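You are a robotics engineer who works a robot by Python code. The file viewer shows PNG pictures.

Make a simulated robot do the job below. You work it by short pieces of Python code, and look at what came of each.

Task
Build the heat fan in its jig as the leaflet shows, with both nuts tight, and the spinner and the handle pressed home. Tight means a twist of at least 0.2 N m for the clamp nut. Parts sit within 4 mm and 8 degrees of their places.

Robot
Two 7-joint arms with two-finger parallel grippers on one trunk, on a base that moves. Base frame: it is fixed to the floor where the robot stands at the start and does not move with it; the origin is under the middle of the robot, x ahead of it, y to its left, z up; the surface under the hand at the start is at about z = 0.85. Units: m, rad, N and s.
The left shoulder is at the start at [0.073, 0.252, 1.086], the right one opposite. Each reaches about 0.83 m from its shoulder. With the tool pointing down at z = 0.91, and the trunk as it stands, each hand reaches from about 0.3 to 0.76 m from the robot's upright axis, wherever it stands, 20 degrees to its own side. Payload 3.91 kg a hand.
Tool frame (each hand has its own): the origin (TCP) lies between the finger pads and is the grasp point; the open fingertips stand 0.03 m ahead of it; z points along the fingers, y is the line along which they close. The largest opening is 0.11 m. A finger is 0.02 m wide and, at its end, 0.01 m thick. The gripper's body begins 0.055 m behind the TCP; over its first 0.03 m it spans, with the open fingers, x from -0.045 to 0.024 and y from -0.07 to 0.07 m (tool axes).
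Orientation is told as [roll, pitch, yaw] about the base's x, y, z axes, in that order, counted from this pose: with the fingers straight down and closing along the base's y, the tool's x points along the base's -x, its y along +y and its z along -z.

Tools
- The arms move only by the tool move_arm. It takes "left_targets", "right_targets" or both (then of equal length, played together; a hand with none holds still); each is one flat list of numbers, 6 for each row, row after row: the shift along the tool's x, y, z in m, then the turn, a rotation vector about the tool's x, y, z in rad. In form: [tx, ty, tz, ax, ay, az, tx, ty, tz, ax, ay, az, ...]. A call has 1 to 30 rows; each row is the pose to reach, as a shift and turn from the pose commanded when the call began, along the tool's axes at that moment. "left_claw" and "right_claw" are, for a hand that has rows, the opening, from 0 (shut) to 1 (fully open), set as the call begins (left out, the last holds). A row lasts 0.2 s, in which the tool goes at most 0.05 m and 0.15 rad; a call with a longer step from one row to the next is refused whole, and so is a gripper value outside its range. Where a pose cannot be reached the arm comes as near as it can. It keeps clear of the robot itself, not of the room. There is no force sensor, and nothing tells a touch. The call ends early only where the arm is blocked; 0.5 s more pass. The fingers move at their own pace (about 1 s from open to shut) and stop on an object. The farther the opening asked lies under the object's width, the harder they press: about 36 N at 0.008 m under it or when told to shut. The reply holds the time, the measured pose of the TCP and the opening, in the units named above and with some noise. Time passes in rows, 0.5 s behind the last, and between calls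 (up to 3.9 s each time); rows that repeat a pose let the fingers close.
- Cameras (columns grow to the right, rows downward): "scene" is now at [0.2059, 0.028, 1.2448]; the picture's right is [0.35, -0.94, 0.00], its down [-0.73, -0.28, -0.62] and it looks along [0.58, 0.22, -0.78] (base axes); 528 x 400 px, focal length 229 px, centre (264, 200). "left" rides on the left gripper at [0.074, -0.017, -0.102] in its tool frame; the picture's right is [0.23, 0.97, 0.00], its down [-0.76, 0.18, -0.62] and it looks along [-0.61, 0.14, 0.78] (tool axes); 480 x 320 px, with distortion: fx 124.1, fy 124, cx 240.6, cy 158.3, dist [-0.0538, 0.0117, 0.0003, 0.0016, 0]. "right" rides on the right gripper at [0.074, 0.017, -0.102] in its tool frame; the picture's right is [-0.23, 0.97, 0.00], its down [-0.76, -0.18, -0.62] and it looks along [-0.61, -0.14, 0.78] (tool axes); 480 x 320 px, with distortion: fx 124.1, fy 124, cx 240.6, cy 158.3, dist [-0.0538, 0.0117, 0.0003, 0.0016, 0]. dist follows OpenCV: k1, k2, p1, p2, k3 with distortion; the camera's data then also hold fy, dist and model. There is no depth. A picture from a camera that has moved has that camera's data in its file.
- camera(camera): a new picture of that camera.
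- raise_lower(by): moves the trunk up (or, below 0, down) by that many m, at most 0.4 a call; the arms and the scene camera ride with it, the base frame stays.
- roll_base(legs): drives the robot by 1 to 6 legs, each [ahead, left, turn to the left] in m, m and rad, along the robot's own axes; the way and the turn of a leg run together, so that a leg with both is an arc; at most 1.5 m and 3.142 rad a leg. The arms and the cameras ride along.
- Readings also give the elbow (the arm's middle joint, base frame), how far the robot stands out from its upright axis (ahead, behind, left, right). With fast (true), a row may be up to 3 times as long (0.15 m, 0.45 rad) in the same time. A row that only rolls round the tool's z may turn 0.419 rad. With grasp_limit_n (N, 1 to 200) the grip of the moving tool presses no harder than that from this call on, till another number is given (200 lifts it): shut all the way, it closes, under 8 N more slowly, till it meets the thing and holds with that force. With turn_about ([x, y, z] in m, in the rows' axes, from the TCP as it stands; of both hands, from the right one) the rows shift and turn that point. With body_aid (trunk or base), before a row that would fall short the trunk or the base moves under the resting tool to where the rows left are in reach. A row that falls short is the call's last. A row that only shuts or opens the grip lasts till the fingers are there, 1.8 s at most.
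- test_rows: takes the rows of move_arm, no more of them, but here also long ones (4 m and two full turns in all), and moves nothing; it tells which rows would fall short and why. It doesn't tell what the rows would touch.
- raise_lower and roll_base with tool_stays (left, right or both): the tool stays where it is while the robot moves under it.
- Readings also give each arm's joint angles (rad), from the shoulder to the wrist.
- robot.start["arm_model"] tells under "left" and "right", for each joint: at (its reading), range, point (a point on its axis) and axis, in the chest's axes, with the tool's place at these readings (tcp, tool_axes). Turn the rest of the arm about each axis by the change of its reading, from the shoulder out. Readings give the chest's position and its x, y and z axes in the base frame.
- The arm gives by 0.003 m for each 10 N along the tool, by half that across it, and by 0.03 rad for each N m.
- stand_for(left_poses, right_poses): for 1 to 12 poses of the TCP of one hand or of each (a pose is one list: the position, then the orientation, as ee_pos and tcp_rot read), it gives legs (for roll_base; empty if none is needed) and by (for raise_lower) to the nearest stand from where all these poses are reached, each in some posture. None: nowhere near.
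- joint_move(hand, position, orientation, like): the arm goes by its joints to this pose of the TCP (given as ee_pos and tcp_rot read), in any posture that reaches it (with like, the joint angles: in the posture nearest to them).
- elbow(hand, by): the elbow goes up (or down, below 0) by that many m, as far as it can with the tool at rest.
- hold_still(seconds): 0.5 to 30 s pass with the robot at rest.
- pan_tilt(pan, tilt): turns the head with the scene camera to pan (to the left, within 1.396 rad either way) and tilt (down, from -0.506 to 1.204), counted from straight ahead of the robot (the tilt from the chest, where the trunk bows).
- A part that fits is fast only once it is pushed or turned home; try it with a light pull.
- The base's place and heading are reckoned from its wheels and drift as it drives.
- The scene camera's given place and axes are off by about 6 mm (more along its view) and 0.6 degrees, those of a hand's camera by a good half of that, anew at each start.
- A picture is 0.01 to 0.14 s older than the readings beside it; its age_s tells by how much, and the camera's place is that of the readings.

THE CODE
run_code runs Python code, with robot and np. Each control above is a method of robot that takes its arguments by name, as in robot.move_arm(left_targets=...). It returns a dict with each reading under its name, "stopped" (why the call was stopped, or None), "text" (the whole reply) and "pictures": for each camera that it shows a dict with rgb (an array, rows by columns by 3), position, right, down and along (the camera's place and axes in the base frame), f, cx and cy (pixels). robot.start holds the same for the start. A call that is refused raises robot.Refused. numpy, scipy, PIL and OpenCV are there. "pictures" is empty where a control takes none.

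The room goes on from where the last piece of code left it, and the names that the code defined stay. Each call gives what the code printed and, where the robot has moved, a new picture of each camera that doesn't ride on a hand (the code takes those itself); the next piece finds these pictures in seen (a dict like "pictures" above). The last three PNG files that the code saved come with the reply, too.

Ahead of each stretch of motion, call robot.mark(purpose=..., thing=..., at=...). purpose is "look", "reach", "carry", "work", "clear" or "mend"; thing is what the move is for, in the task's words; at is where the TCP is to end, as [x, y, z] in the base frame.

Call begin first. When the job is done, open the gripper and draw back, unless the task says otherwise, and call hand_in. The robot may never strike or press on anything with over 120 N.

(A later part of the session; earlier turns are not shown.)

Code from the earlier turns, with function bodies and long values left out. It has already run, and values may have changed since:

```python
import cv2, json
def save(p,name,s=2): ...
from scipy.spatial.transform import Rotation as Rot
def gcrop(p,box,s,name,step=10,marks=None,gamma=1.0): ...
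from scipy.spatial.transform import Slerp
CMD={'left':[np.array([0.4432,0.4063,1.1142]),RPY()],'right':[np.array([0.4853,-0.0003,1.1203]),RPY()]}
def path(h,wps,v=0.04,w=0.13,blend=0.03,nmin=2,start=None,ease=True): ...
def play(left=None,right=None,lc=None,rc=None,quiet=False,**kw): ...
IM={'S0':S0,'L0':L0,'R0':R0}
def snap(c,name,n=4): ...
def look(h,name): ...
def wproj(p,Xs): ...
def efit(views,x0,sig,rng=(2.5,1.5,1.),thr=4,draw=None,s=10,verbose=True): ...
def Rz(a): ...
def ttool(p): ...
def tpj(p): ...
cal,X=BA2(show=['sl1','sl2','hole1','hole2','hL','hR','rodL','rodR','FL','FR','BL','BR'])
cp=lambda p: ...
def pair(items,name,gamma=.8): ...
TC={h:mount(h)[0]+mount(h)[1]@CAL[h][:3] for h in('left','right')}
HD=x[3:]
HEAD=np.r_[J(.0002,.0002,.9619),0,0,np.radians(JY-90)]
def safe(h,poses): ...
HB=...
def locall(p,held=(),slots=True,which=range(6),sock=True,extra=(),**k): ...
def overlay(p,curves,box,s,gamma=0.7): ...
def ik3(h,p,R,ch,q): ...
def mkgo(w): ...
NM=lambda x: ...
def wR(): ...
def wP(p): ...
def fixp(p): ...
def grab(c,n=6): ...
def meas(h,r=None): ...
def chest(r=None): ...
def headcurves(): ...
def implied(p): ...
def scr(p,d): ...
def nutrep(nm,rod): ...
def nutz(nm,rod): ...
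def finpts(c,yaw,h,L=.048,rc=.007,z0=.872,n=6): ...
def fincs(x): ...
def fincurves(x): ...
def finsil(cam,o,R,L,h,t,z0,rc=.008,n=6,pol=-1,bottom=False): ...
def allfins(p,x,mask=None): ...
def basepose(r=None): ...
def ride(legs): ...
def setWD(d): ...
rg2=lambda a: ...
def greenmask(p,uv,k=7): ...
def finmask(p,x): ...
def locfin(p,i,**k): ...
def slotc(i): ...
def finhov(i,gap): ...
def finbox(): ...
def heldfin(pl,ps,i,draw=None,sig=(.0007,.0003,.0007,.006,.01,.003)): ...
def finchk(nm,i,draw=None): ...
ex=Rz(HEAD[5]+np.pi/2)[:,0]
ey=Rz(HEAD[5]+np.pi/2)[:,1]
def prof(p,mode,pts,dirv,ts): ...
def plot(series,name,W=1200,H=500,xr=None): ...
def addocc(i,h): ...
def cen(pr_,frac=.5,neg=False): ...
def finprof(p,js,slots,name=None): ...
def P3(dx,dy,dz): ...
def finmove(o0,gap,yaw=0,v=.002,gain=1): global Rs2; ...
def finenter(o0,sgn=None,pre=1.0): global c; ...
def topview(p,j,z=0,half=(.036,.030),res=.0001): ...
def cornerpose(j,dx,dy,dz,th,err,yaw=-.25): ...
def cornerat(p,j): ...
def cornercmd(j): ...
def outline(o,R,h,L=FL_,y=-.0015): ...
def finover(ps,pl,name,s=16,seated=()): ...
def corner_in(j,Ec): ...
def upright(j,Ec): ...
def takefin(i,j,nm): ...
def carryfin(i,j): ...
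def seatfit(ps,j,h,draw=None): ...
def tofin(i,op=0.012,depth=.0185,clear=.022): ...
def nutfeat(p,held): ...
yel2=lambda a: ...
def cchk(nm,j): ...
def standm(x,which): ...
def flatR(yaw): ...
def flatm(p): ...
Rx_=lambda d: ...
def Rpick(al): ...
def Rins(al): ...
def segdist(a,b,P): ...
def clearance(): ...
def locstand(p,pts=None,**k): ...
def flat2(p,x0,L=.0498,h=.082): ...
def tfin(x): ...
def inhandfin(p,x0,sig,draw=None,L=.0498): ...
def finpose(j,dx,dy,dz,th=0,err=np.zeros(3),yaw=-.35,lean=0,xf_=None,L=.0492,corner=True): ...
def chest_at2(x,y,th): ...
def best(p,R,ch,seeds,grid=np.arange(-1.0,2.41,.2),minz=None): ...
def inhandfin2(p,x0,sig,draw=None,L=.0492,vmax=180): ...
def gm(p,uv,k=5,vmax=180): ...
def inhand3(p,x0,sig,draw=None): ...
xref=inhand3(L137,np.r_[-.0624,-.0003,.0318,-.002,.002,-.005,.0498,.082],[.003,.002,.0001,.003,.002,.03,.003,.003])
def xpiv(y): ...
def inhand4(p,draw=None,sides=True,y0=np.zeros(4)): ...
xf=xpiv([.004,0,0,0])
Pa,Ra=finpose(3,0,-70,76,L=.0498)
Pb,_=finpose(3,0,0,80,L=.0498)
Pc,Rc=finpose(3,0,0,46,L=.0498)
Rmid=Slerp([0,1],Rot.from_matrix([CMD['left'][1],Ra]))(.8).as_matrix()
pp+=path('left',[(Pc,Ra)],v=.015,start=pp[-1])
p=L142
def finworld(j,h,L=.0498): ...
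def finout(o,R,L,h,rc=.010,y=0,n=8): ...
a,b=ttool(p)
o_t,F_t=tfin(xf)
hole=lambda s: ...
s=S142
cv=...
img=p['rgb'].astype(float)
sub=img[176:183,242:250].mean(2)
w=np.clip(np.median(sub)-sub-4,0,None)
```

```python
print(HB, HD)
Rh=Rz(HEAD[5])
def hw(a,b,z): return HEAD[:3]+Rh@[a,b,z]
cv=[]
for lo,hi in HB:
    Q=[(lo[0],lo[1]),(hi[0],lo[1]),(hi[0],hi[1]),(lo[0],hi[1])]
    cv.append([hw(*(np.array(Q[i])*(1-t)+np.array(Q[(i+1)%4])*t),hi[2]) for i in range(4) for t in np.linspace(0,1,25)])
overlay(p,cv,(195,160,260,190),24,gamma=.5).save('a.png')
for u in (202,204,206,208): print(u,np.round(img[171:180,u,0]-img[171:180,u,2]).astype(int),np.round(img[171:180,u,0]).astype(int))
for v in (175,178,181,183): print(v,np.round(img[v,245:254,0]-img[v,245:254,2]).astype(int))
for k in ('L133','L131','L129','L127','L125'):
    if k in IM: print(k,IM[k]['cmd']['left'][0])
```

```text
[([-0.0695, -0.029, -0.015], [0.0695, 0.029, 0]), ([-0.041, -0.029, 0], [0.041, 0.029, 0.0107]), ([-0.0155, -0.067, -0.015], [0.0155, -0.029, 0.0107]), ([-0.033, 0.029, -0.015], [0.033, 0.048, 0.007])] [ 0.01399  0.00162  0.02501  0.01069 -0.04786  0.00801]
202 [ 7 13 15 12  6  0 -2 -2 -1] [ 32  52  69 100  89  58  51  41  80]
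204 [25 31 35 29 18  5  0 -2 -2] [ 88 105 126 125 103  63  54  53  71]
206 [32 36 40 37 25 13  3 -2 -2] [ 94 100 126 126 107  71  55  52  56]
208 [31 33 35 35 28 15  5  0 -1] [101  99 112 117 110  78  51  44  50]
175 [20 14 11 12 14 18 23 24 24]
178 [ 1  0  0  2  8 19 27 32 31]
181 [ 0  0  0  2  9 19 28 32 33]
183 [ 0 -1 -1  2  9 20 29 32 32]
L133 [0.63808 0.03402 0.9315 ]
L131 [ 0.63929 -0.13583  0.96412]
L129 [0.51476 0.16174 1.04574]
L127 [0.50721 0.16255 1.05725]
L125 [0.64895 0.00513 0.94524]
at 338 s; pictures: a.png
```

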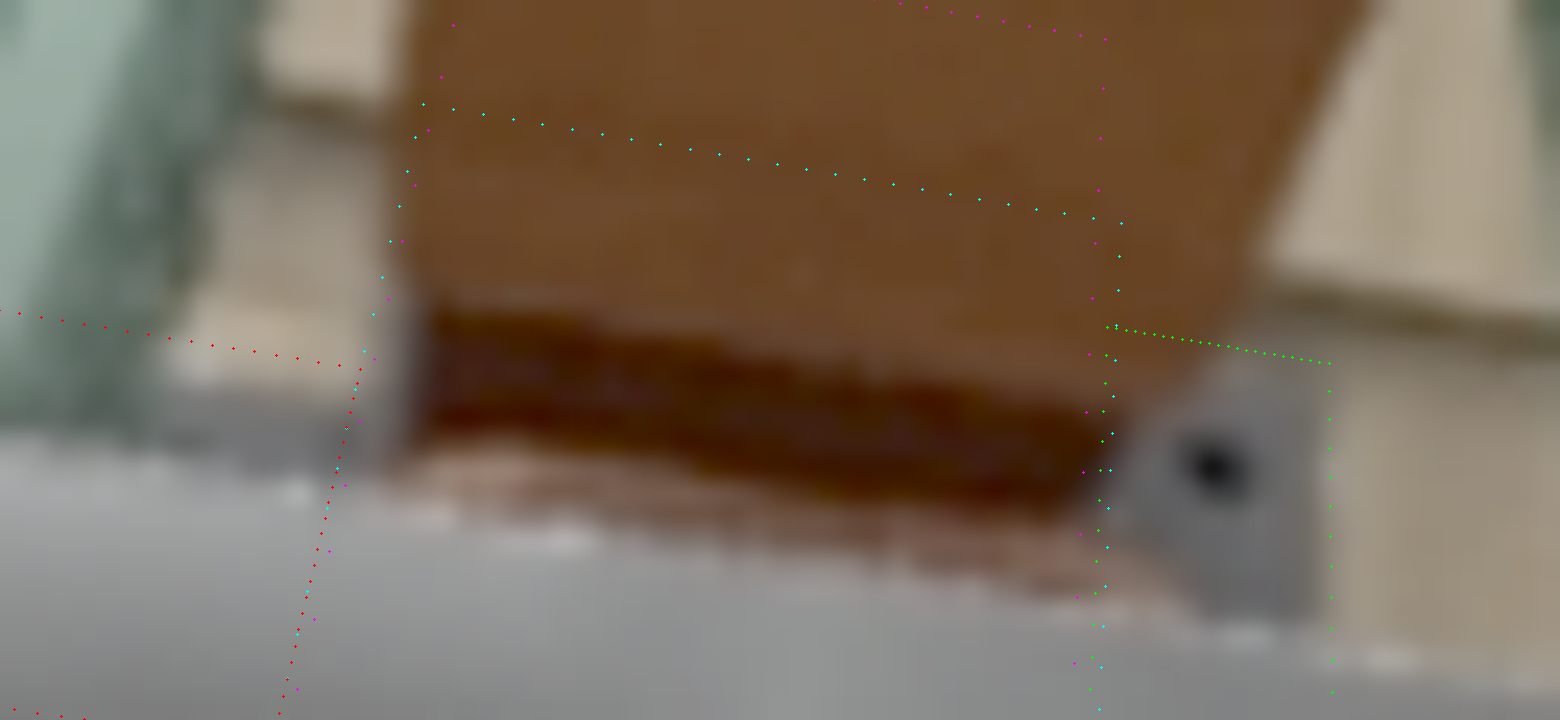

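```python
Ec=np.array([0,.003,0])
def fp(dx,dy,dz,th,err=None): return finpose(3,dx,dy,dz,th=th,err=Ec if err is None else err,yaw=-.45,L=.0498)
pp=path('left',[fp(2.2,0,5,3.5)],v=.012,w=.03); r=play(left=safe('left',pp))
p=look('left','L143'); gcrop(p,(180,110,290,195),14,'a.png',gamma=.6); s=snap('scene','S143',8); gcrop(s,(175,80,235,140),22,'b.png')
```

```text
left pos [0.5129 0.1527 1.0442] err mm [ 0.5  0.8 -2. ] rot err [-0.005 -0.007  0.01 ] open 0.0491 q [-0.428, 2.396, 0.407, 1.258, 0.981, -1.688, -1.002]
t 339.8 stopped None chest [-0.1304, -0.3618, 1.0908] base [-0.1812, -0.3489, -0.246]
L143 tool [0.51218 0.15391 1.04533] [ 19.66  78.62 -75.28] cmd-err mm [-0.2  2.  -0.9] rot [-0.0053 -0.0097  0.0104]
at 340 s; pictures: scene, a.png, b.png
```

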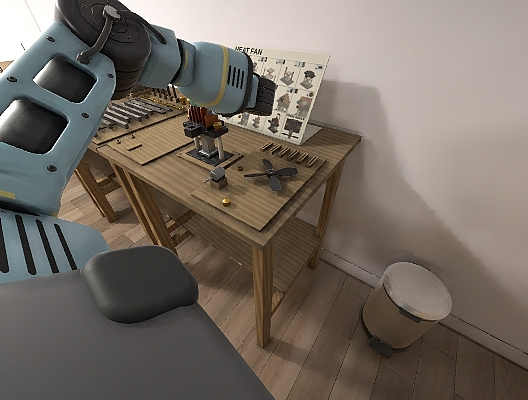

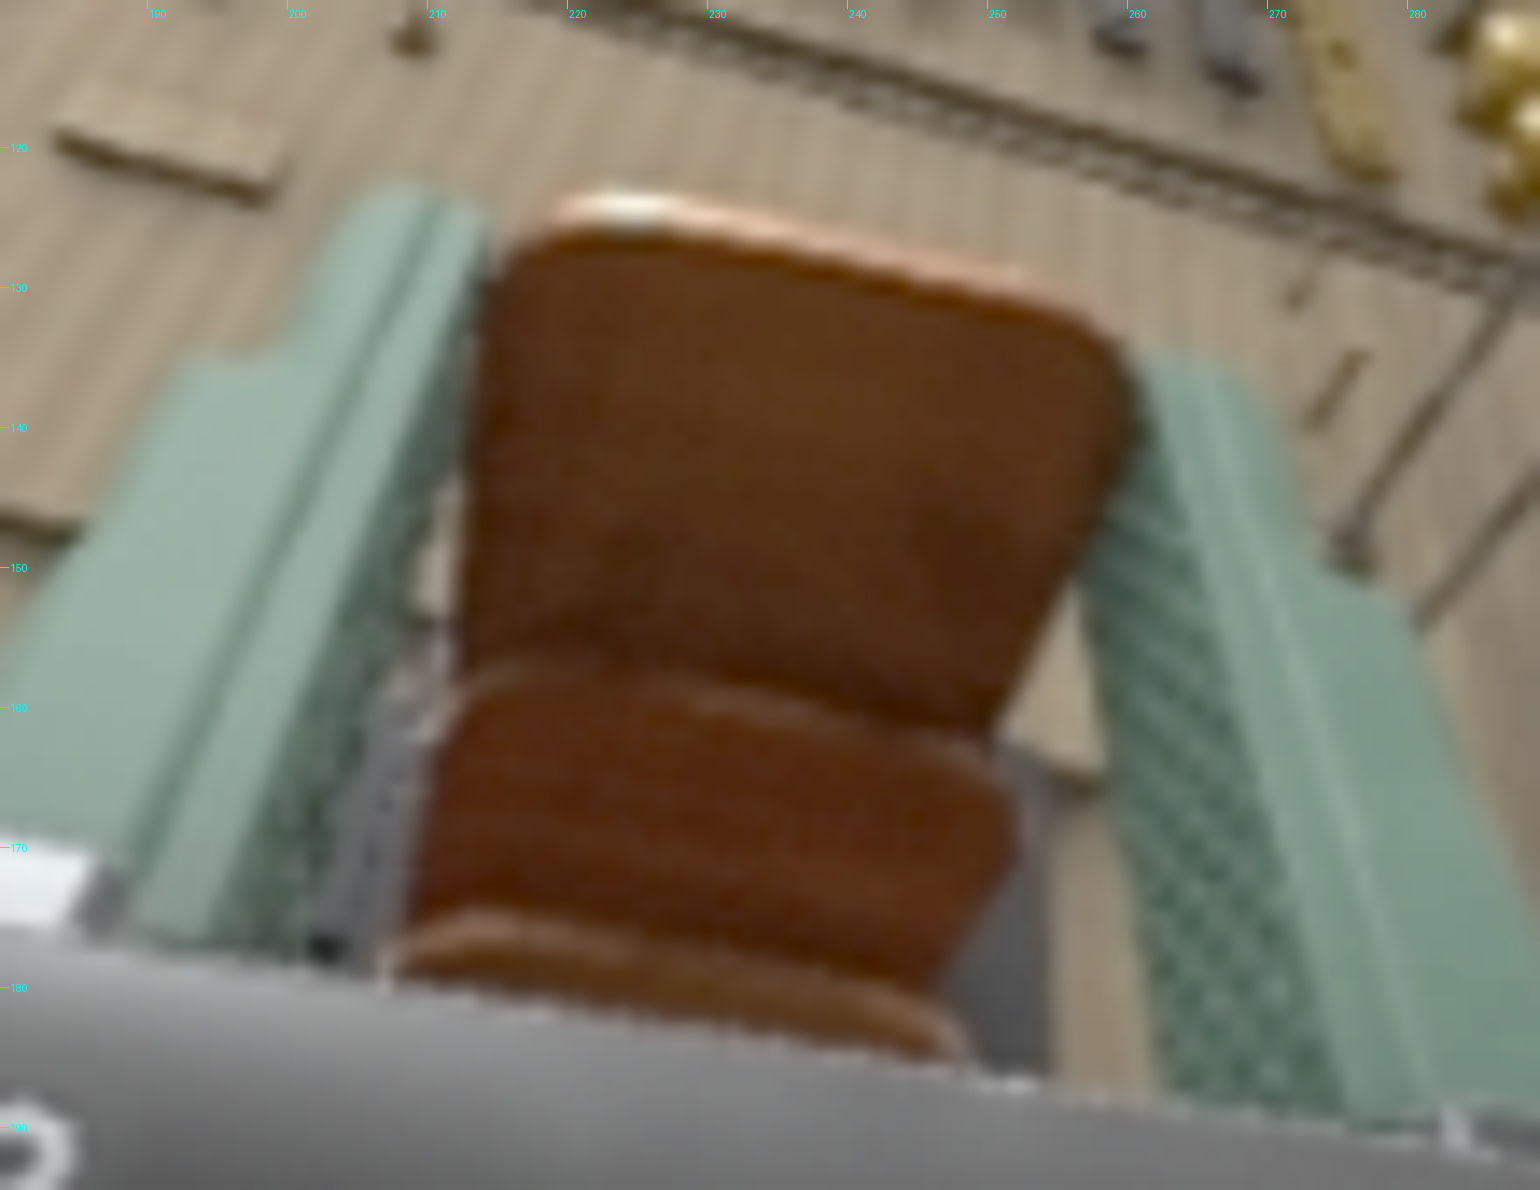

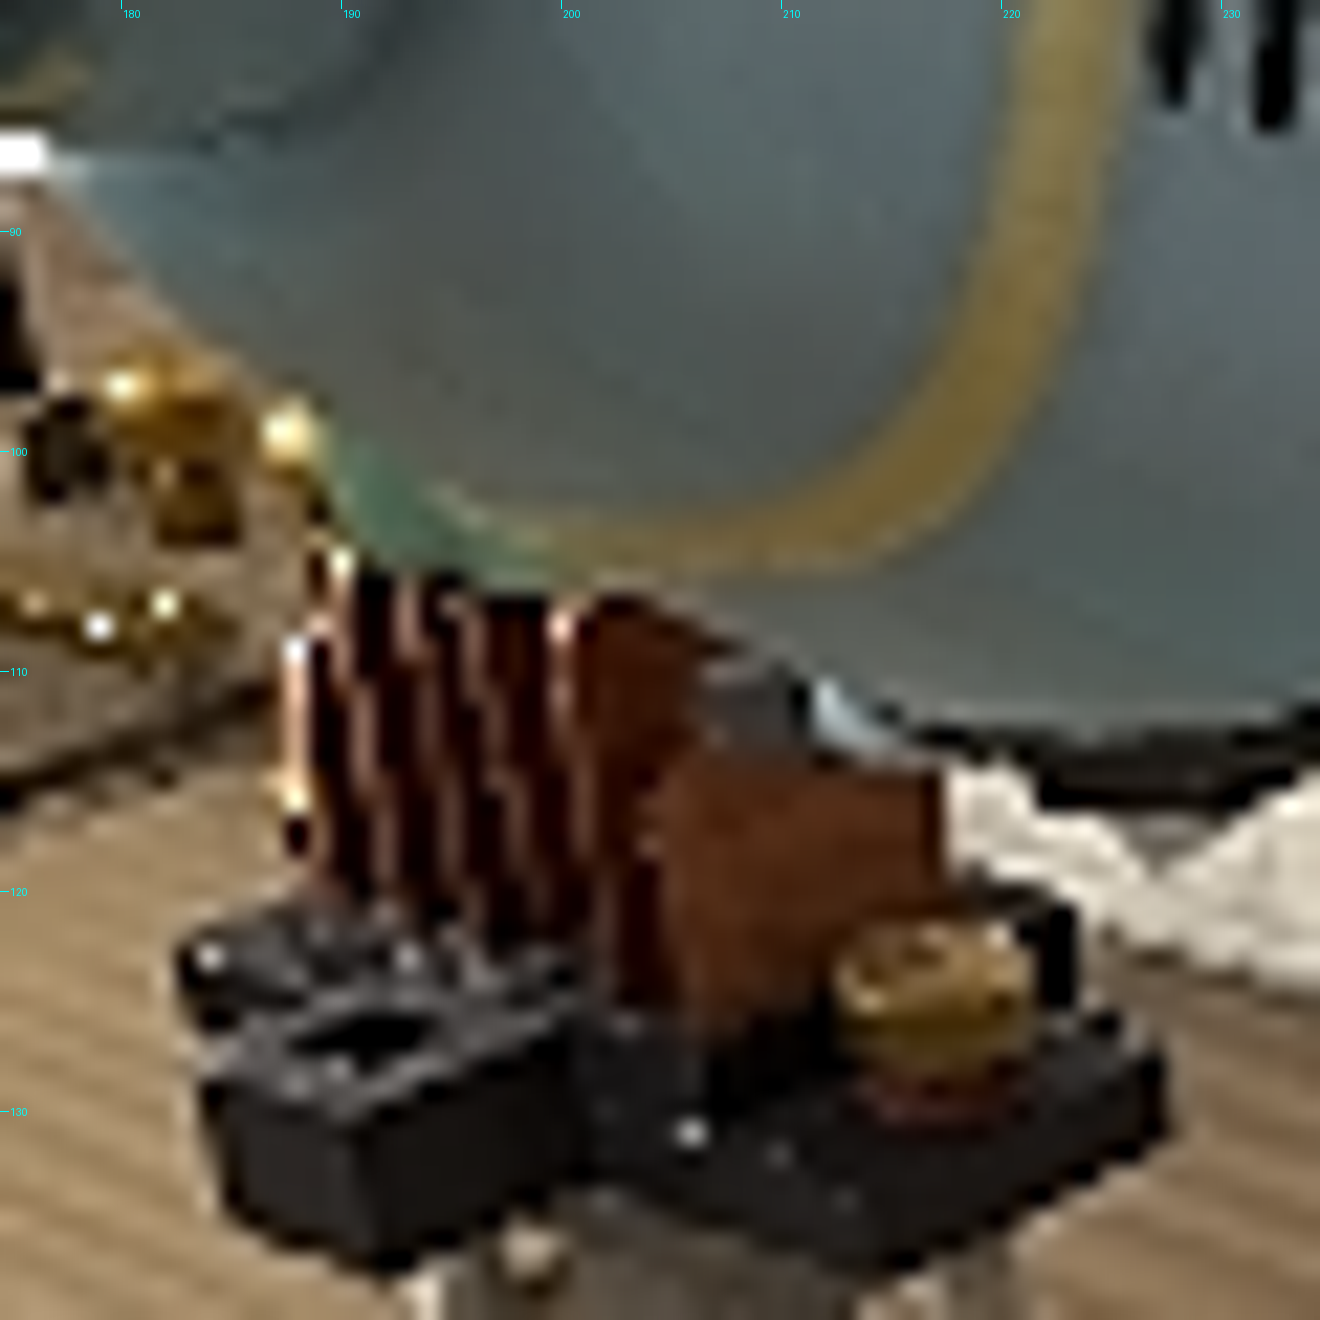

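```python
p=L143; img=p['rgb'].astype(float)
a,b=ttool(p)
cv=[finout(a+b@o_t,b@F_t,.05,.0818,y=-.0015),finout(*finworld(4,.066),y=.0015),finout(*finworld(5,.050),y=.0015),finout(*finworld(4,.066),y=-.0015)]
for lo,hi in HB[1:]:
    Q=[(lo[0],lo[1]),(hi[0],lo[1]),(hi[0],hi[1]),(lo[0],hi[1])]
    cv.append([hw(*(np.array(Q[i])*(1-t)+np.array(Q[(i+1)%4])*t),hi[2]) for i in range(4) for t in np.linspace(0,1,15)])
overlay(p,cv,(195,145,265,190),22,gamma=.5).save('a.png')
for j,h,us,v0 in ((4,.066,(224,229,234,239,244),154),(5,.050,(217,222,227,232,237),172)):
    o,R,L,h=finworld(j,h); c=[wproj(p,np.array([o+R@[s,yy,h] for s in np.linspace(-.025,.025,20)])) for yy in (.0015,-.0015)]
    for u in us: print(j,u,[round(float(np.interp(u,k[:,0],k[:,1])),2) for k in c],v0,np.round(img[v0:v0+12,u,0]).astype(int))
s=S143; si=s['rgb'].astype(float)
for v in range(108,124): print(v,np.round(si[v,188:206].mean(1)).astype(int))
```

```text
4 224 [155.34, 157.5] 154 [28 26 26 28 34 38 39 40 40 38 38 39]
4 229 [156.48, 158.63] 154 [31 31 29 30 38 44 46 40 40 38 37 37]
4 234 [157.62, 159.75] 154 [32 30 28 26 27 39 50 50 41 39 38 38]
4 239 [158.76, 160.88] 154 [34 33 31 28 26 25 30 42 43 40 39 38]
4 244 [159.9, 162.0] 154 [36 36 35 32 30 25 23 25 35 37 39 36]
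5 217 [173.39, 175.79] 172 [ 32  30  32  48  64  53  40  37  36  64 108 100]
5 222 [174.39, 176.77] 172 [33 34 32 34 46 57 52 43 40 43 68 95]
5 227 [175.39, 177.75] 172 [37 33 33 31 31 40 45 45 44 42 47 76]
5 232 [176.39, 178.73] 172 [41 35 32 32 29 32 44 46 49 46 46 67]
5 237 [177.38, 179.7] 172 [43 43 37 34 32 28 30 45 51 51 45 44]
108 [101 192 104   7   7 119   8   6  88  12  15  10 223  13  25  32  25  18]
109 [255  10 123   8   8  92  57   7  87  13  20   8  93  21  27  29  32  34]
110 [201   7 102   8   9  17  38   7  67  13  19   9  72  22  25  24  24  25]
111 [201   9  43  76   9   8  56   8  59  44  11   9 111  20  34  24  26  28]
112 [162   8   8 103   8   8  56   9   7  61   9   9  77  23  30  23  26  27]
113 [162   9   8 103   9   8  55  11   9  57  12  10  53  45  30  24  17  17]
114 [167   7   7 104   8   8  41  24   7  42  12  11  31  54  20  16  17  29]
115 [207  40   6  79  47   9  26  46   8  65  48  10   9  66  17  14  11  55]
116 [235  66   7  33  52   9   8  60   7   6  63  10  10  62  18  17  52  61]
117 [10 85  8  7 74  9  7 59  8  8 59 11 11 63 17 19 36 53]
118 [10 94  8  7 74  7  6 62  8  6 49 14  8 50 17 14 73 54]
119 [133  69   7   6  73   6   5  47   9   8  33  28  11  18  28  16  10  55]
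120 [100  76  45   2  44  22   6  25  44   7   6  37   8   7  43  11   9  58]
121 [ 50  72  53  40 106  49   3   3  58   6   5  27   7   6  52  11  10  48]
122 [37 93 55 68 59 57 18 88 55  2  3 12  6 28 51 10  9 40]
123 [ 57  30  39  30  18 148  57  43  99  23  38  74  42  27  42  10   9  27]
at 340 s; pictures: a.png
```

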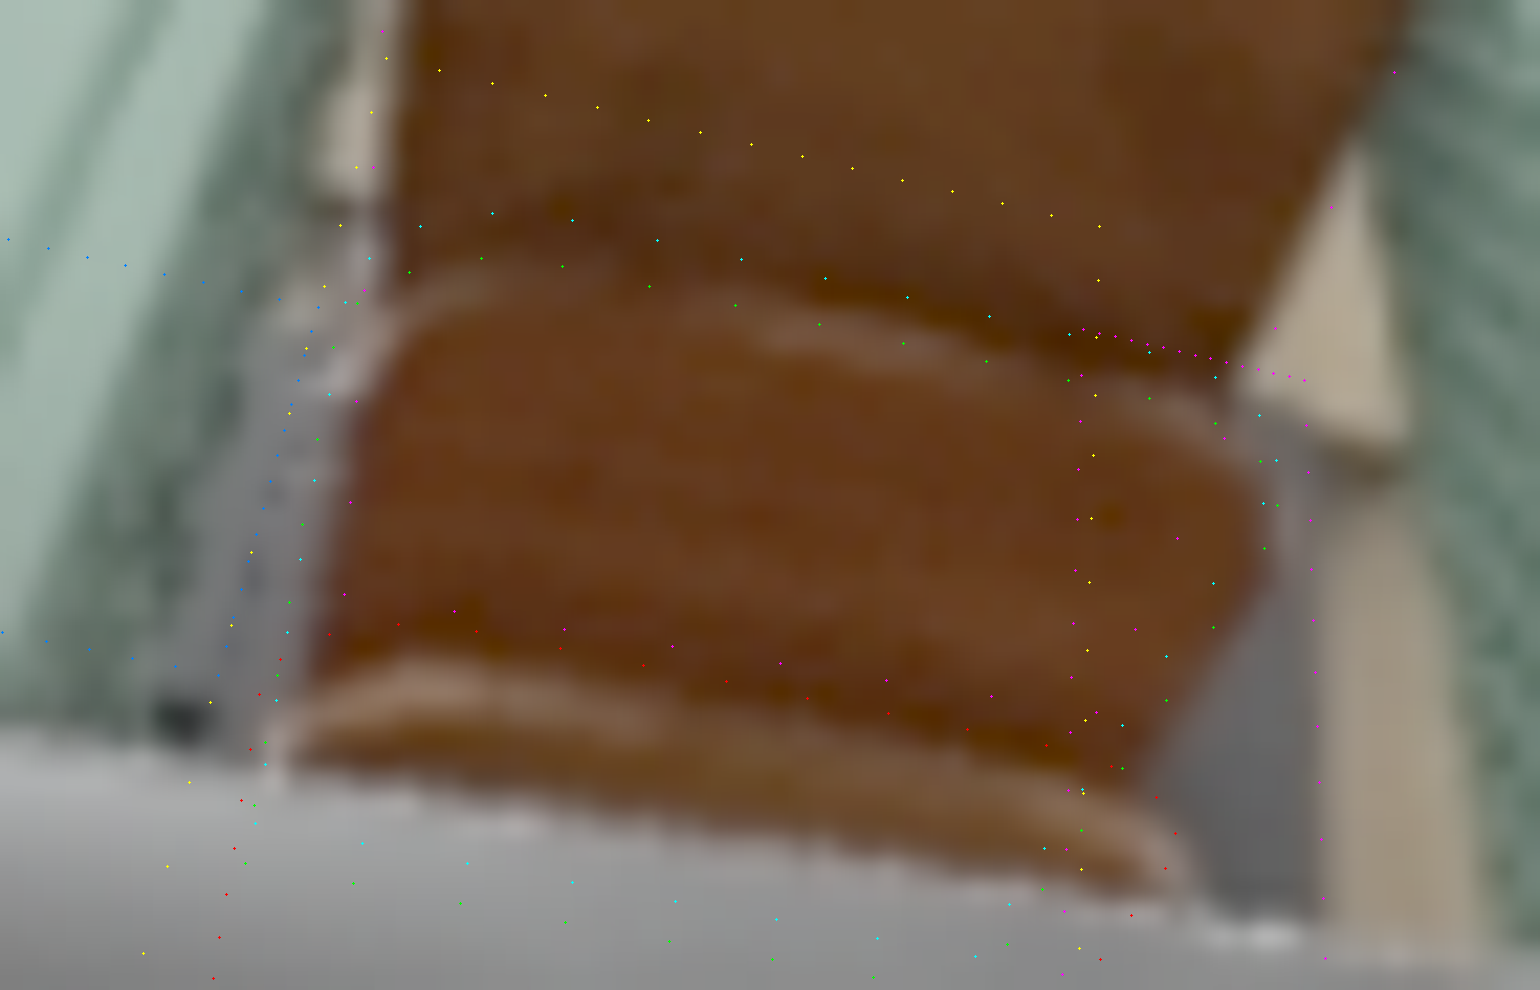

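```python
Ec=Ec+np.array([-.0009,-.0002,0])
seq=[(2.2,-.9,2.8),(2.2,-1.1,.6),(2.2,-1.1,-.8),(2.2,-.7,-1.4),(2.2,-.3,-1.5),(2.2,.1,-1.5),(2.2,.5,-1.5),(2.2,.9,-1.5),(2.2,1.2,-1.6),(2,.6,-2.),(.7,.2,-2.2),(-.6,.1,-2.2),(-1.6,.1,-2.2)]
r=play(left=[fp(*s_,3.5) for s_ in seq])
p=look('left','L144'); s=snap('scene','S144',8)
def rep(p,s):
    img=p['rgb'].astype(float); a,b=ttool(p)
    q=a+b@(o_t-F_t[:,0]*.0249)-(slotc(3)-ex*.0249); print('corner by given pose',np.round(np.array([q@ex,q@ey,q[2]])*1e3,1))
    for j,h,us in ((4,.066,(229,234,239)),(5,.050,(222,227,232))):
        o,R,L,h=finworld(j,h); c=wproj(p,np.array([o+R@[s_,.0015,h] for s_ in np.linspace(-.025,.025,20)]))
        for u in us:
            v=float(np.interp(u,c[:,0],c[:,1])); v0=int(v)-2; print(j,u,round(v,2),v0,np.round(img[v0:v0+9,u,0]).astype(int))
    si=s['rgb'].astype(float)
    for v in range(110,125): print(v,' '.join('%3d'%k for k in si[v,192:205].mean(1)))
rep(p,s); pair([(p,(190,115,275,190),10),(s,(180,100,225,135),18)],'a.png',gamma=.55)
```

```text
left pos [0.5086 0.1533 1.0396] err mm [-0.9  0.8  0.6] rot err [-0.006 -0.008  0.005] open 0.0491 q [-0.429, 2.389, 0.403, 1.274, 0.977, -1.689, -0.986]
t 342.5 stopped None chest [-0.1304, -0.3618, 1.0908] base [-0.1812, -0.3489, -0.246]
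L144 tool [0.50969 0.15412 1.04029] [ 18.8   78.78 -76.27] cmd-err mm [0.2 1.6 1.2] rot [-0.0032 -0.0061  0.0077]
corner by given pose [-0.1 -1.4 -1.1]
4 229 153.31 151 [28 27 26 27 44 46 41 38 38]
4 234 154.45 152 [27 26 26 27 40 43 40 38 37]
4 239 155.59 153 [26 24 23 24 28 33 38 37 37]
5 222 171.87 169 [30 28 28 28 37 46 44 40 41]
5 227 172.87 170 [30 29 29 29 37 48 48 43 41]
5 232 173.86 171 [30 28 27 27 36 50 50 44 42]
110  12  24  30  36  22  14  14   6  77  19  21  19  11
111  11   8  48   6  47  20  21   9  88  22  38  24  25
112   9   9  49   8  55  17  24  12  72  21  28  26  27
113   8   9  56   7  50  14  16   9  57  43  27  21  22
114   9   8  44   8  39  23  14  13  21  42  26  16  18
115  10  14   7  31   7  44  15  16   9  51  21  13  10
116  47  11  11  45   9  54  12  16  11  45  16  10  88
117  65   9   9  45   6  48  11  14  11  47  18  10  32
118  63   8   9  47   5  38  18  22   8  36  17  14  43
119  67   9   6  43   9   6  36  19  10  40  25  17  19
120  40   6   9   4   9   5  40  15  11   6  43  16  13
121  78  47   3   3  58   2  34  14  12   7  51  12  10
122  50  49  29  76  80   1  17  17  12   6  48  11   7
123  26 142  51  48  85  27  56  18   7   5  39  11   9
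124  98  80  70  24 125  85  71  21   2  31  50  14   6
at 343 s; pictures: scene, a.png
```

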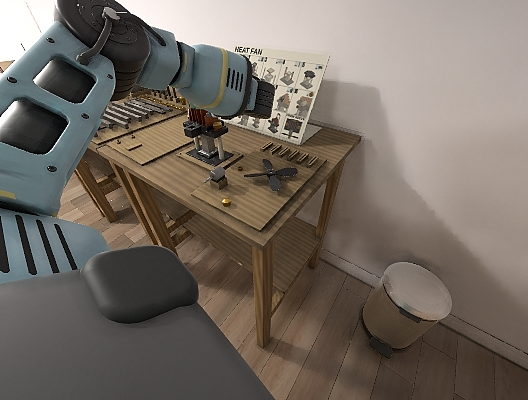

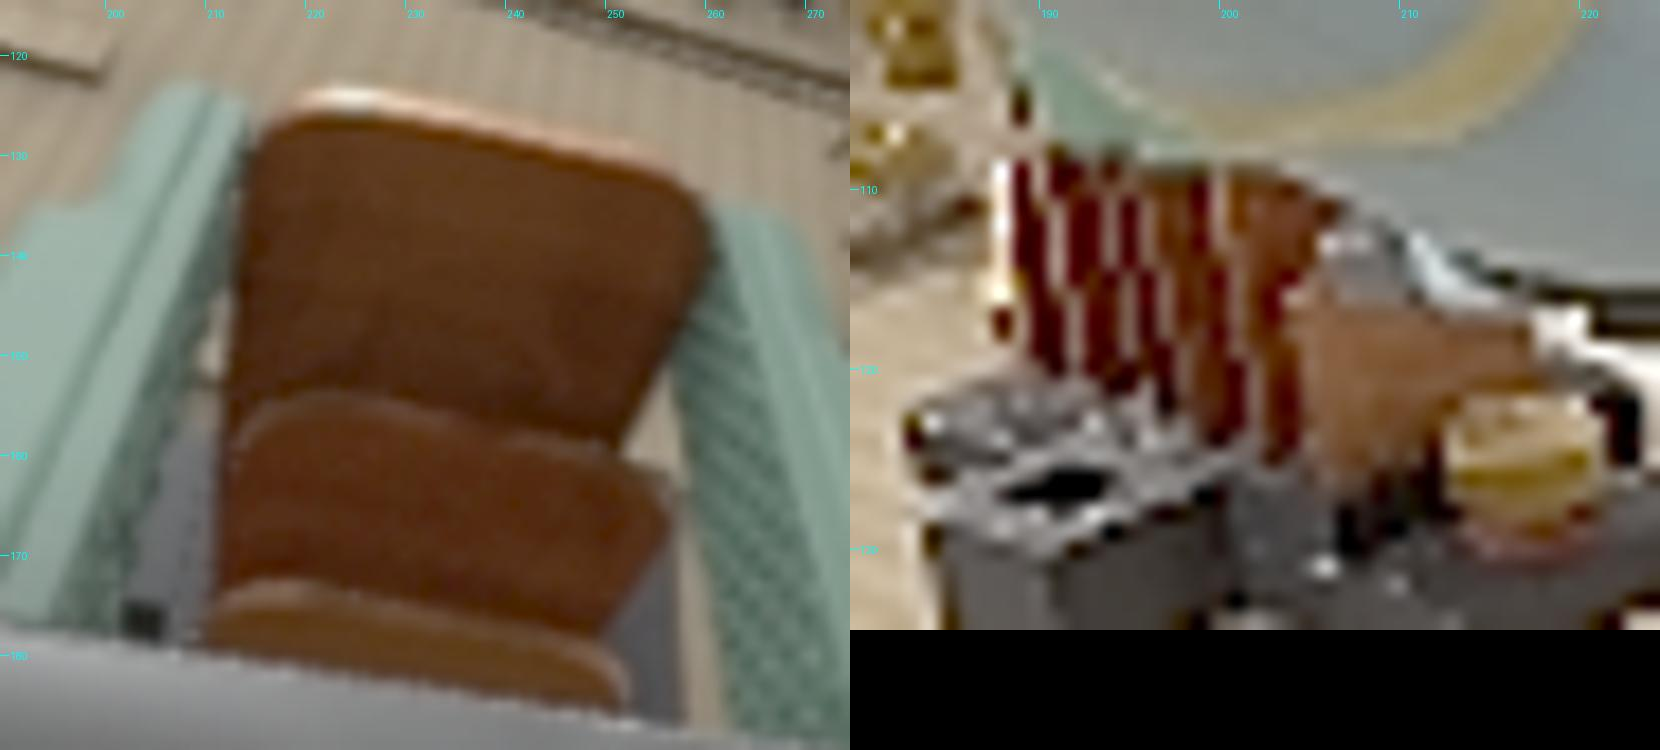

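```python
def sidefit(p,draw=None):
    a,b=ttool(p); c=cp(p)
    def mod(x):
        out=[]
        for j,h,z0 in ((4,.066,.030),(5,.05,.036)):
            o,R,L,h=finworld(j,h); M=finsil(c,o-ex*x[0],R,x[1],h,.003,z0,rc=.011,n=10); out.append(M[:20])
        return np.vstack(out)
    x0=np.array([0,.05]); M=mod(x0); uv=wproj(p,M[:,:3])
    held=tpj(p)(0,finout(o_t,F_t,.053,.083)); msk=np.array([cv2.pointPolygonTest(held.astype(np.float32),tuple(map(float,q)),True)<-.3 for q in uv])&(uv[:,1]<176.5+(uv[:,0]-205)*.16)
    return efit([(p,rg2,lambda x:mod(x)[msk])],x0,[.003,.0002],rng=(2,1.2,1),thr=2,draw=draw)
for p in (L143,L144): sidefit(p,'a.png')
def heldfit(p,draw=None,y0=np.zeros(4)):
    f=lambda y:finsil(TC['left'],*tfin(xpiv(y)),xref[6],xref[7],.003,.002,n=24,rc=.011); M=f(y0); uv=tpj(p)(0,M[:,:3]); m=gm(p,uv,3,vmax=153)
    y=efit([(p,rg2,lambda y:f(y)[m],tpj(p))],y0,[.05,.03,.0003,.0002],rng=(2,1.2,1),thr=3,draw=draw); print('   bottom',xpiv(y)[:3]); return y
for p in (L142,L143,L144):
    img=p['rgb'].astype(float)[...,0]; out=[]
    for u in range(228,250,3):
        col=img[120:137,u]; k=np.argmin(np.diff(col)); g=-np.diff(col)[k-1:k+2].clip(None,0); out.append(120+k+.5+(g@[-1,0,1])/g.sum())
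    print('top near edge',np.round(out,2),np.mean(out))
    img=p['rgb'].astype(float)[...,1]; out=[]
    for v in range(152,157):
        row=img[v,246:257]; k=np.argmax(np.diff(row)); g=np.diff(row)[max(k-1,0):k+2].clip(0,None); out.append(246+k+.5+(g@[-1,0,1][:len(g)])/g.sum())
    print('right edge',np.round(out,2),np.mean(out))
```

```text
fit [-0.00142  0.04994] sd [0.00008 0.00013] n [20] rms px 0.23
fit [-0.0015  0.05  ] sd [0.00015 0.0002 ] n [10] rms px 0.06
top near edge [125.8  126.18 126.89 127.63 127.99 128.81 129.68 130.21] 127.89907401222116
right edge [255.2  255.04 254.66 254.39 253.83] 254.62160940325498
top near edge [125.77 126.19 126.89 127.57 127.97 128.83 129.63 130.2 ] 127.88099945908532
right edge [255.18 255.04 254.64 254.35 253.76] 254.5928233500726
top near edge [125.77 126.18 126.89 127.52 128.12 128.82 129.6  130.21] 127.88874955677788
right edge [255.2  255.05 254.62 254.35 253.72] 254.5874644030668
at 343 s; pictures: a.png
```

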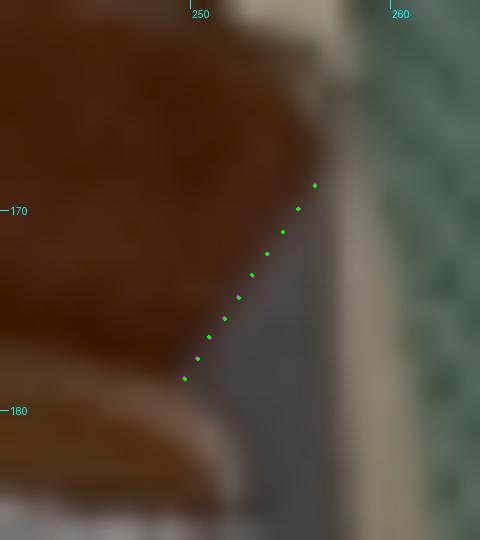

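```python
seq=[(.4,-.3,-2.3),(2.4,-.8,-2.5),(2.8,-.8,-2.9),(2.8,-.4,-3.),(2.8,0,-3.),(2.8,.4,-3.),(2.8,.8,-3.),(2.8,1.2,-3.1),(2.8,1.6,-3.1),(2.8,2.,-3.2),(2.8,2.3,-3.3),(2.8,1.4,-3.6),(2.3,.6,-3.8),(.8,.5,-3.9),(-.6,.5,-3.9),(-1.6,.5,-3.9)]
r=play(left=[fp(*s_,3.5) for s_ in seq])
p=look('left','L145'); s=snap('scene','S145',8); rep(p,s); sidefit(p)
def topedge(p):
    img=p['rgb'].astype(float)[...,0]; out=[]
    for u in range(228,250,3):
        col=img[120:137,u]; k=np.argmin(np.diff(col)); g=-np.diff(col)[k-1:k+2].clip(None,0); out.append(120+k+.5+(g@[-1,0,1])/g.sum())
    print('top near edge',np.mean(out))
topedge(p)
pair([(p,(190,115,275,190),10),(s,(180,100,225,135),18)],'a.png',gamma=.55)
```

```text
left pos [0.5097 0.1535 1.037 ] err mm [ 0.2  0.6 -0.3] rot err [-0.005 -0.008  0.007] open 0.0491 q [-0.433, 2.391, 0.403, 1.272, 0.977, -1.686, -0.983]
t 345.8 stopped None chest [-0.1303, -0.3619, 1.0908] base [-0.1812, -0.3488, -0.246]
L145 tool [0.51049 0.15419 1.03974] [ 19.4   78.67 -75.68] cmd-err mm [1.  1.3 2.4] rot [-0.0047 -0.0086  0.008 ]
corner by given pose [ 0.8 -1.3 -1.8]
4 229 153.02 151 [26 26 26 37 43 42 38 36 37]
4 234 154.17 152 [26 25 23 30 35 37 37 35 34]
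4 239 155.32 153 [24 23 22 30 40 43 38 36 35]
5 222 171.65 169 [30 28 28 30 45 49 48 41 41]
5 227 172.65 170 [28 28 28 30 51 58 51 42 41]
5 232 173.66 171 [28 27 26 31 52 54 47 42 40]
110  12   7  34  48  41   5   4   4  68  11  14  11  45
111   9   8  51   6  46  27  16   7  68  14  33  25  20
112   8   8  54   7  48  16  18   9 104  18  20  27  31
113   8   9  50   8  47  15  21   8  58  40  23  21  13
114   7   8  39  15  36  36  12  10  54  43  23  16  17
115  57  10  21  39   7  52  16  12   7  61  17  15  10
116  48   9   9  52   6  52  10  15   9  60  16   9  69
117  73   8   7  52   6  54   9  13   8  60  14  14  39
118  72   7   8  53   6  70  32  14   8  45  26  14  27
119  70   8   6  44   7   6  34  14  12  19  33  17   9
120  46   6  10   5  37   5  35  13  12   7  46  15  13
121  83  43   4   3  48   3  32  13  11   7  55   9   8
122  64  41  30  82  52   0  37  19  12   7  53  11  10
123  28 123  61  54  68  29  50  17   6   6  42  12   9
124  60  79  68  27 133  82  68  33   3  24  48  17   7
fit [-0.00179  0.05019] sd [0.00018 0.00023] n [11] rms px 0.43
top near edge 127.88234250512454
at 346 s; pictures: scene, a.png
```

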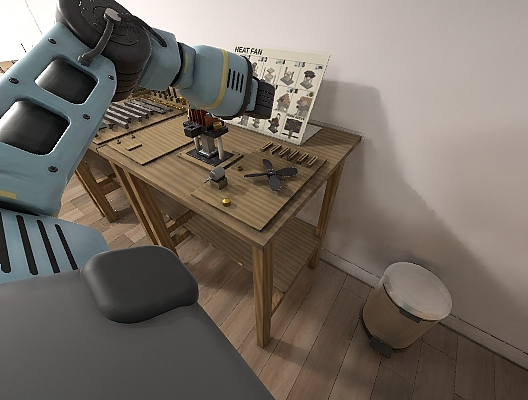

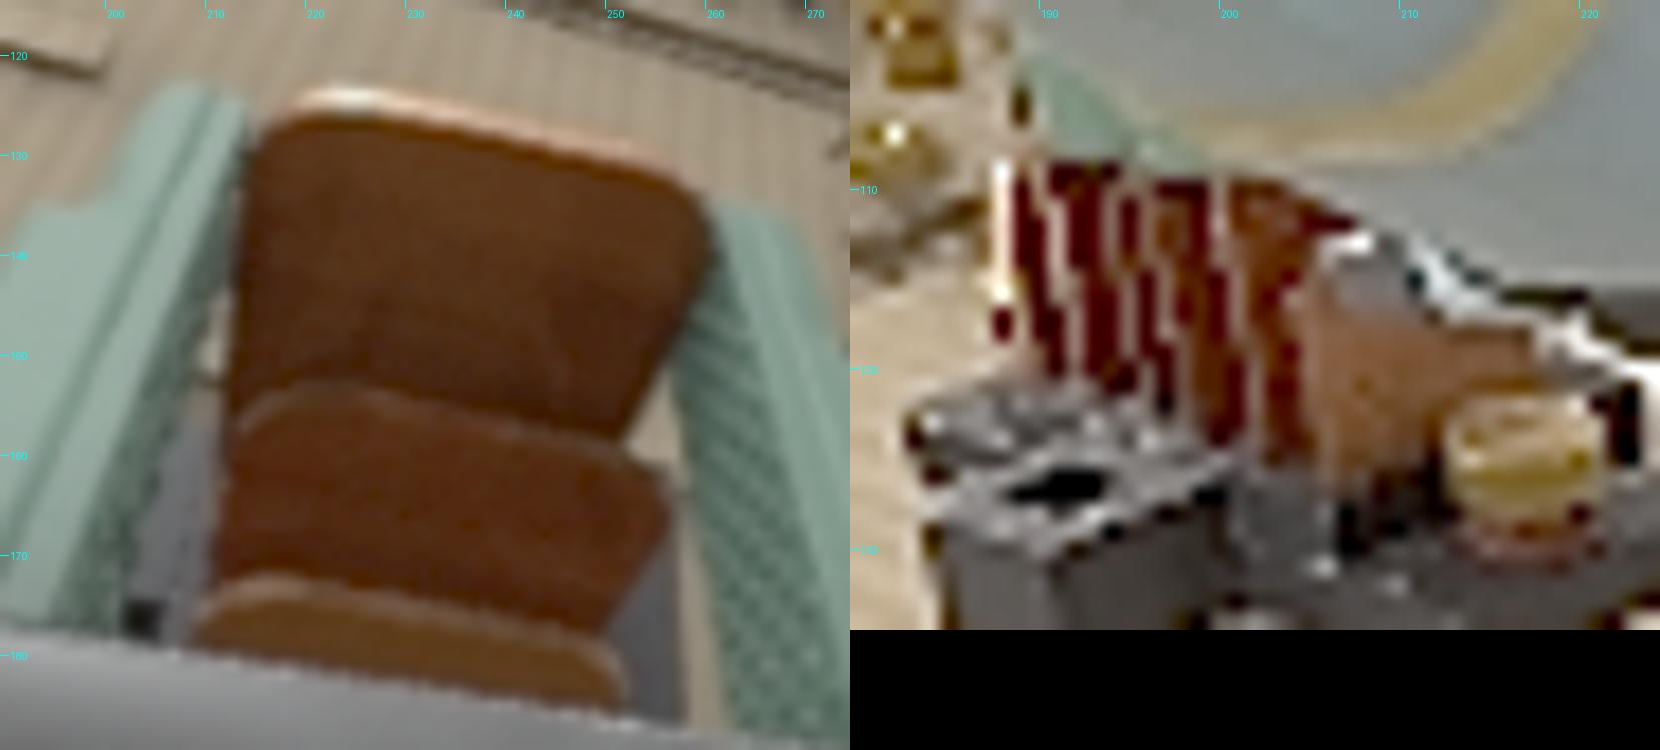

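```python
seq=[(-1.4,.4,-3.9,2.6),(-1.3,.4,-3.9,1.7),(-1.2,.4,-4.,.8),(-1.1,.4,-4.2,0),(-.8,.4,-5,0),(-.5,.4,-6,0)]
r=play(left=[fp(*s_) for s_ in seq])
p=look('left','L146'); s=snap('scene','S146',8); rep(p,s); sidefit(p); topedge(p)
pair([(p,(190,115,275,190),10),(s,(180,100,225,135),18)],'a.png',gamma=.55)
```

```text
left pos [0.5146 0.1525 1.0345] err mm [-0.2  0.1  0.7] rot err [-0.001 -0.006  0.013] open 0.0491 q [-0.464, 2.412, 0.403, 1.229, 0.998, -1.679, -1.049]
t 347.2 stopped None chest [-0.1304, -0.362, 1.0908] base [-0.1813, -0.3489, -0.246]
L146 tool [0.5137  0.15335 1.03476] [ -0.36  79.45 -94.83] cmd-err mm [-1.1  1.   0.9] rot [-0.0012 -0.0035  0.0127]
corner by given pose [-0.5 -1.8 -5.2]
4 229 149.51 147 [26 25 24 25 34 51 54 41 37]
4 234 150.46 148 [26 24 22 23 38 49 50 39 36]
4 239 151.41 149 [26 24 22 22 36 58 55 40 36]
5 222 168.8 166 [28 26 27 28 30 38 44 42 39]
5 227 169.65 167 [28 28 28 28 31 42 48 44 40]
5 232 170.49 168 [28 27 26 26 33 50 50 43 40]
110  11   5  31   5  48   6   6   2  46   8  10  27   9
111  12   8  55   6  38  31  14   7  68  18  24  21  25
112   9   8  51   8  35  52  16   9  64  18  21  16  30
113   8   9  56   9   8  67  12   9  46  35  24  22  16
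114   9   9  47   9   8  66  12  12  37  65  23  16  13
115  12  14   7  35   7  67  10  12   7  80  11  13   9
116  39  13  10  46   7  50  30  13   7 132  10  10 139
117  57   8   8  80   7  22  43  10   7  77   8   8  62
118  55   7   8  47   7   7  60  11   6 108  10  13  33
119  58   8   6  42  10   7  57  10   7  88  36  11  20
120  37   6  10   4  17   5  54   9  10   6  39  13   8
121  74  24   3   3  30   4  40  25  10   9  51  11   9
122  53  32  32  75  46   2   7  25  10   7  46  10   8
123  28 181  55  58  26  27  34  28   5   5  43   9   7
124  58  74  62  34  47 116  53  32   3  29  47   9   5
fit [-0.0008   0.05041] sd [0.00007 0.00013] n [30] rms px 0.30
top near edge 127.51828506905373
at 347 s; pictures: scene, a.png
```

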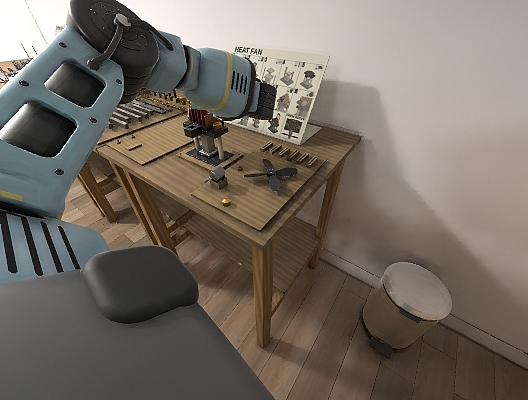

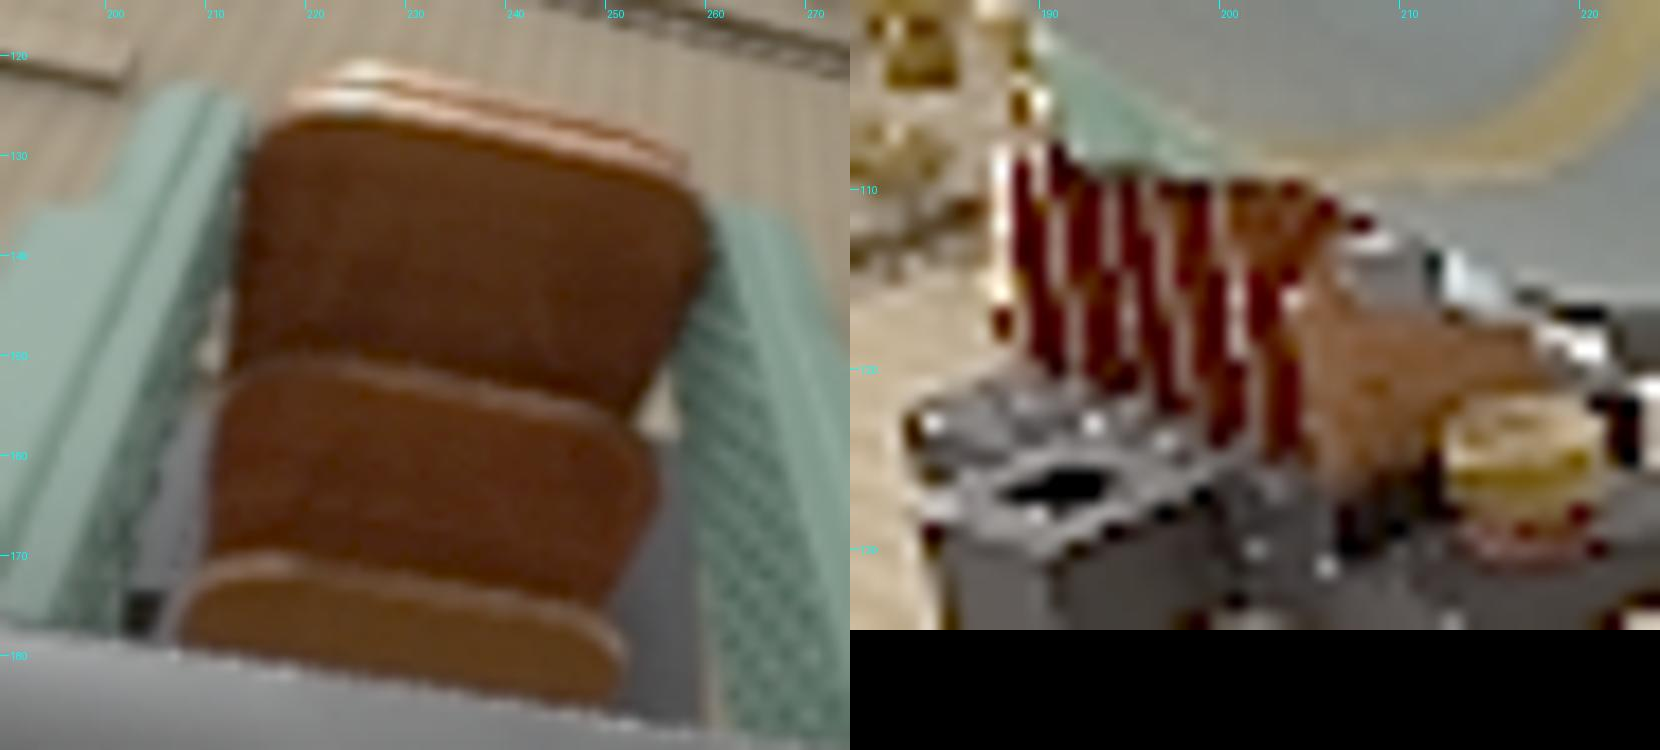

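```python
p=L146; img=p['rgb'].astype(float)
o,R,L,h=finworld(2,.082); c=[wproj(p,np.array([o+R@[s_,yy,h] for s_ in np.linspace(-.025,.025,20)])) for yy in (.0015,-.0015)]
ch_=[tpj(p)(0,np.array([o_t+F_t@[s_,yy,.0818] for s_ in np.linspace(-.025,.025,20)])) for yy in (.0015,-.0015)]
for u in (232,236,240,244,248):
    v=float(np.interp(u,c[0][:,0],c[0][:,1])); v0=int(v)-2
    print(u,'j2',[round(float(np.interp(u,k[:,0],k[:,1])),2) for k in c],'held',[round(float(np.interp(u,k[:,0],k[:,1])),2) for k in ch_],v0,np.round(img[v0:v0+12,u,0]).astype(int),'|',np.round(L145['rgb'][v0:v0+12,u,0]).astype(int))
print(cp(p))
pair([(L145,(205,115,270,160),12),(L146,(205,115,270,160),12)],'a.png',gamma=.7)
```

```text
232 j2 [120.77, 122.37] held [124.76, 126.62] 118 [122 124 123 134 177 178 120 189 157  76  41  42] | [120 116 115 113 113 115 138 186 152  76  43  42]
236 j2 [121.66, 123.25] held [125.6, 127.46] 119 [119 120 121 129 159 136 114 171 119  56  40  40] | [117 116 116 116 117 123 150 180 122  56  40  42]
240 j2 [122.55, 124.13] held [126.45, 128.3] 120 [122 124 126 130 138 110 106 146  98  48  40  40] | [121 120 120 116 114 118 144 160 104  49  40  41]
244 j2 [123.44, 125.02] held [127.3, 129.14] 121 [119 122 125 131 140 106 121 152  95  46  39  39] | [120 120 118 116 116 119 135 150  94  47  40  40]
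248 j2 [124.34, 125.91] held [128.16, 129.99] 122 [120 120 123 128 126  83 114 148  83  40  38  38] | [120 118 118 118 118 123 143 148  83  42  38  39]
[0.49577 0.07395 1.11898]
at 347 s; pictures: a.png
```

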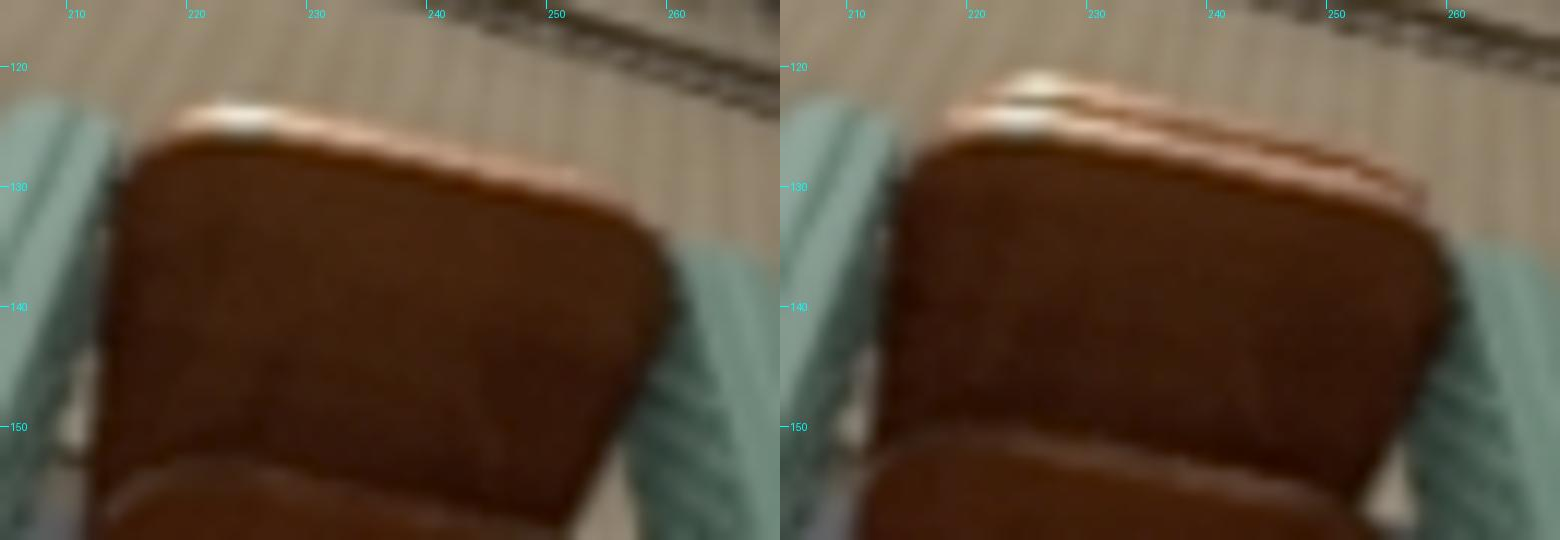

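```python
seq=[(-.2,.1,-7,0),(0,-.2,-8.2,0),(.2,-.3,-9.3,0),(.2,-.3,-10,0)]
r=play(left=[fp(*s_) for s_ in seq])
p=look('left','L147'); pair([(L146,(200,112,270,185),10),(p,(200,112,270,185),10)],'a.png',gamma=.6)
```

```text
left pos [0.516  0.1527 1.029 ] err mm [ 0.6  1.1 -0.8] rot err [-0.002 -0.004  0.014] open 0.0491 q [-0.476, 2.414, 0.405, 1.222, 1.0, -1.677, -1.044]
t 348.5 stopped None chest [-0.1304, -0.3619, 1.0908] base [-0.1812, -0.3489, -0.246]
L147 tool [0.51597 0.15357 1.03059] [ -0.42  79.54 -94.93] cmd-err mm [0.6 1.9 0.8] rot [ 0.0002 -0.0034  0.0118]
at 348 s; pictures: scene, a.png
```

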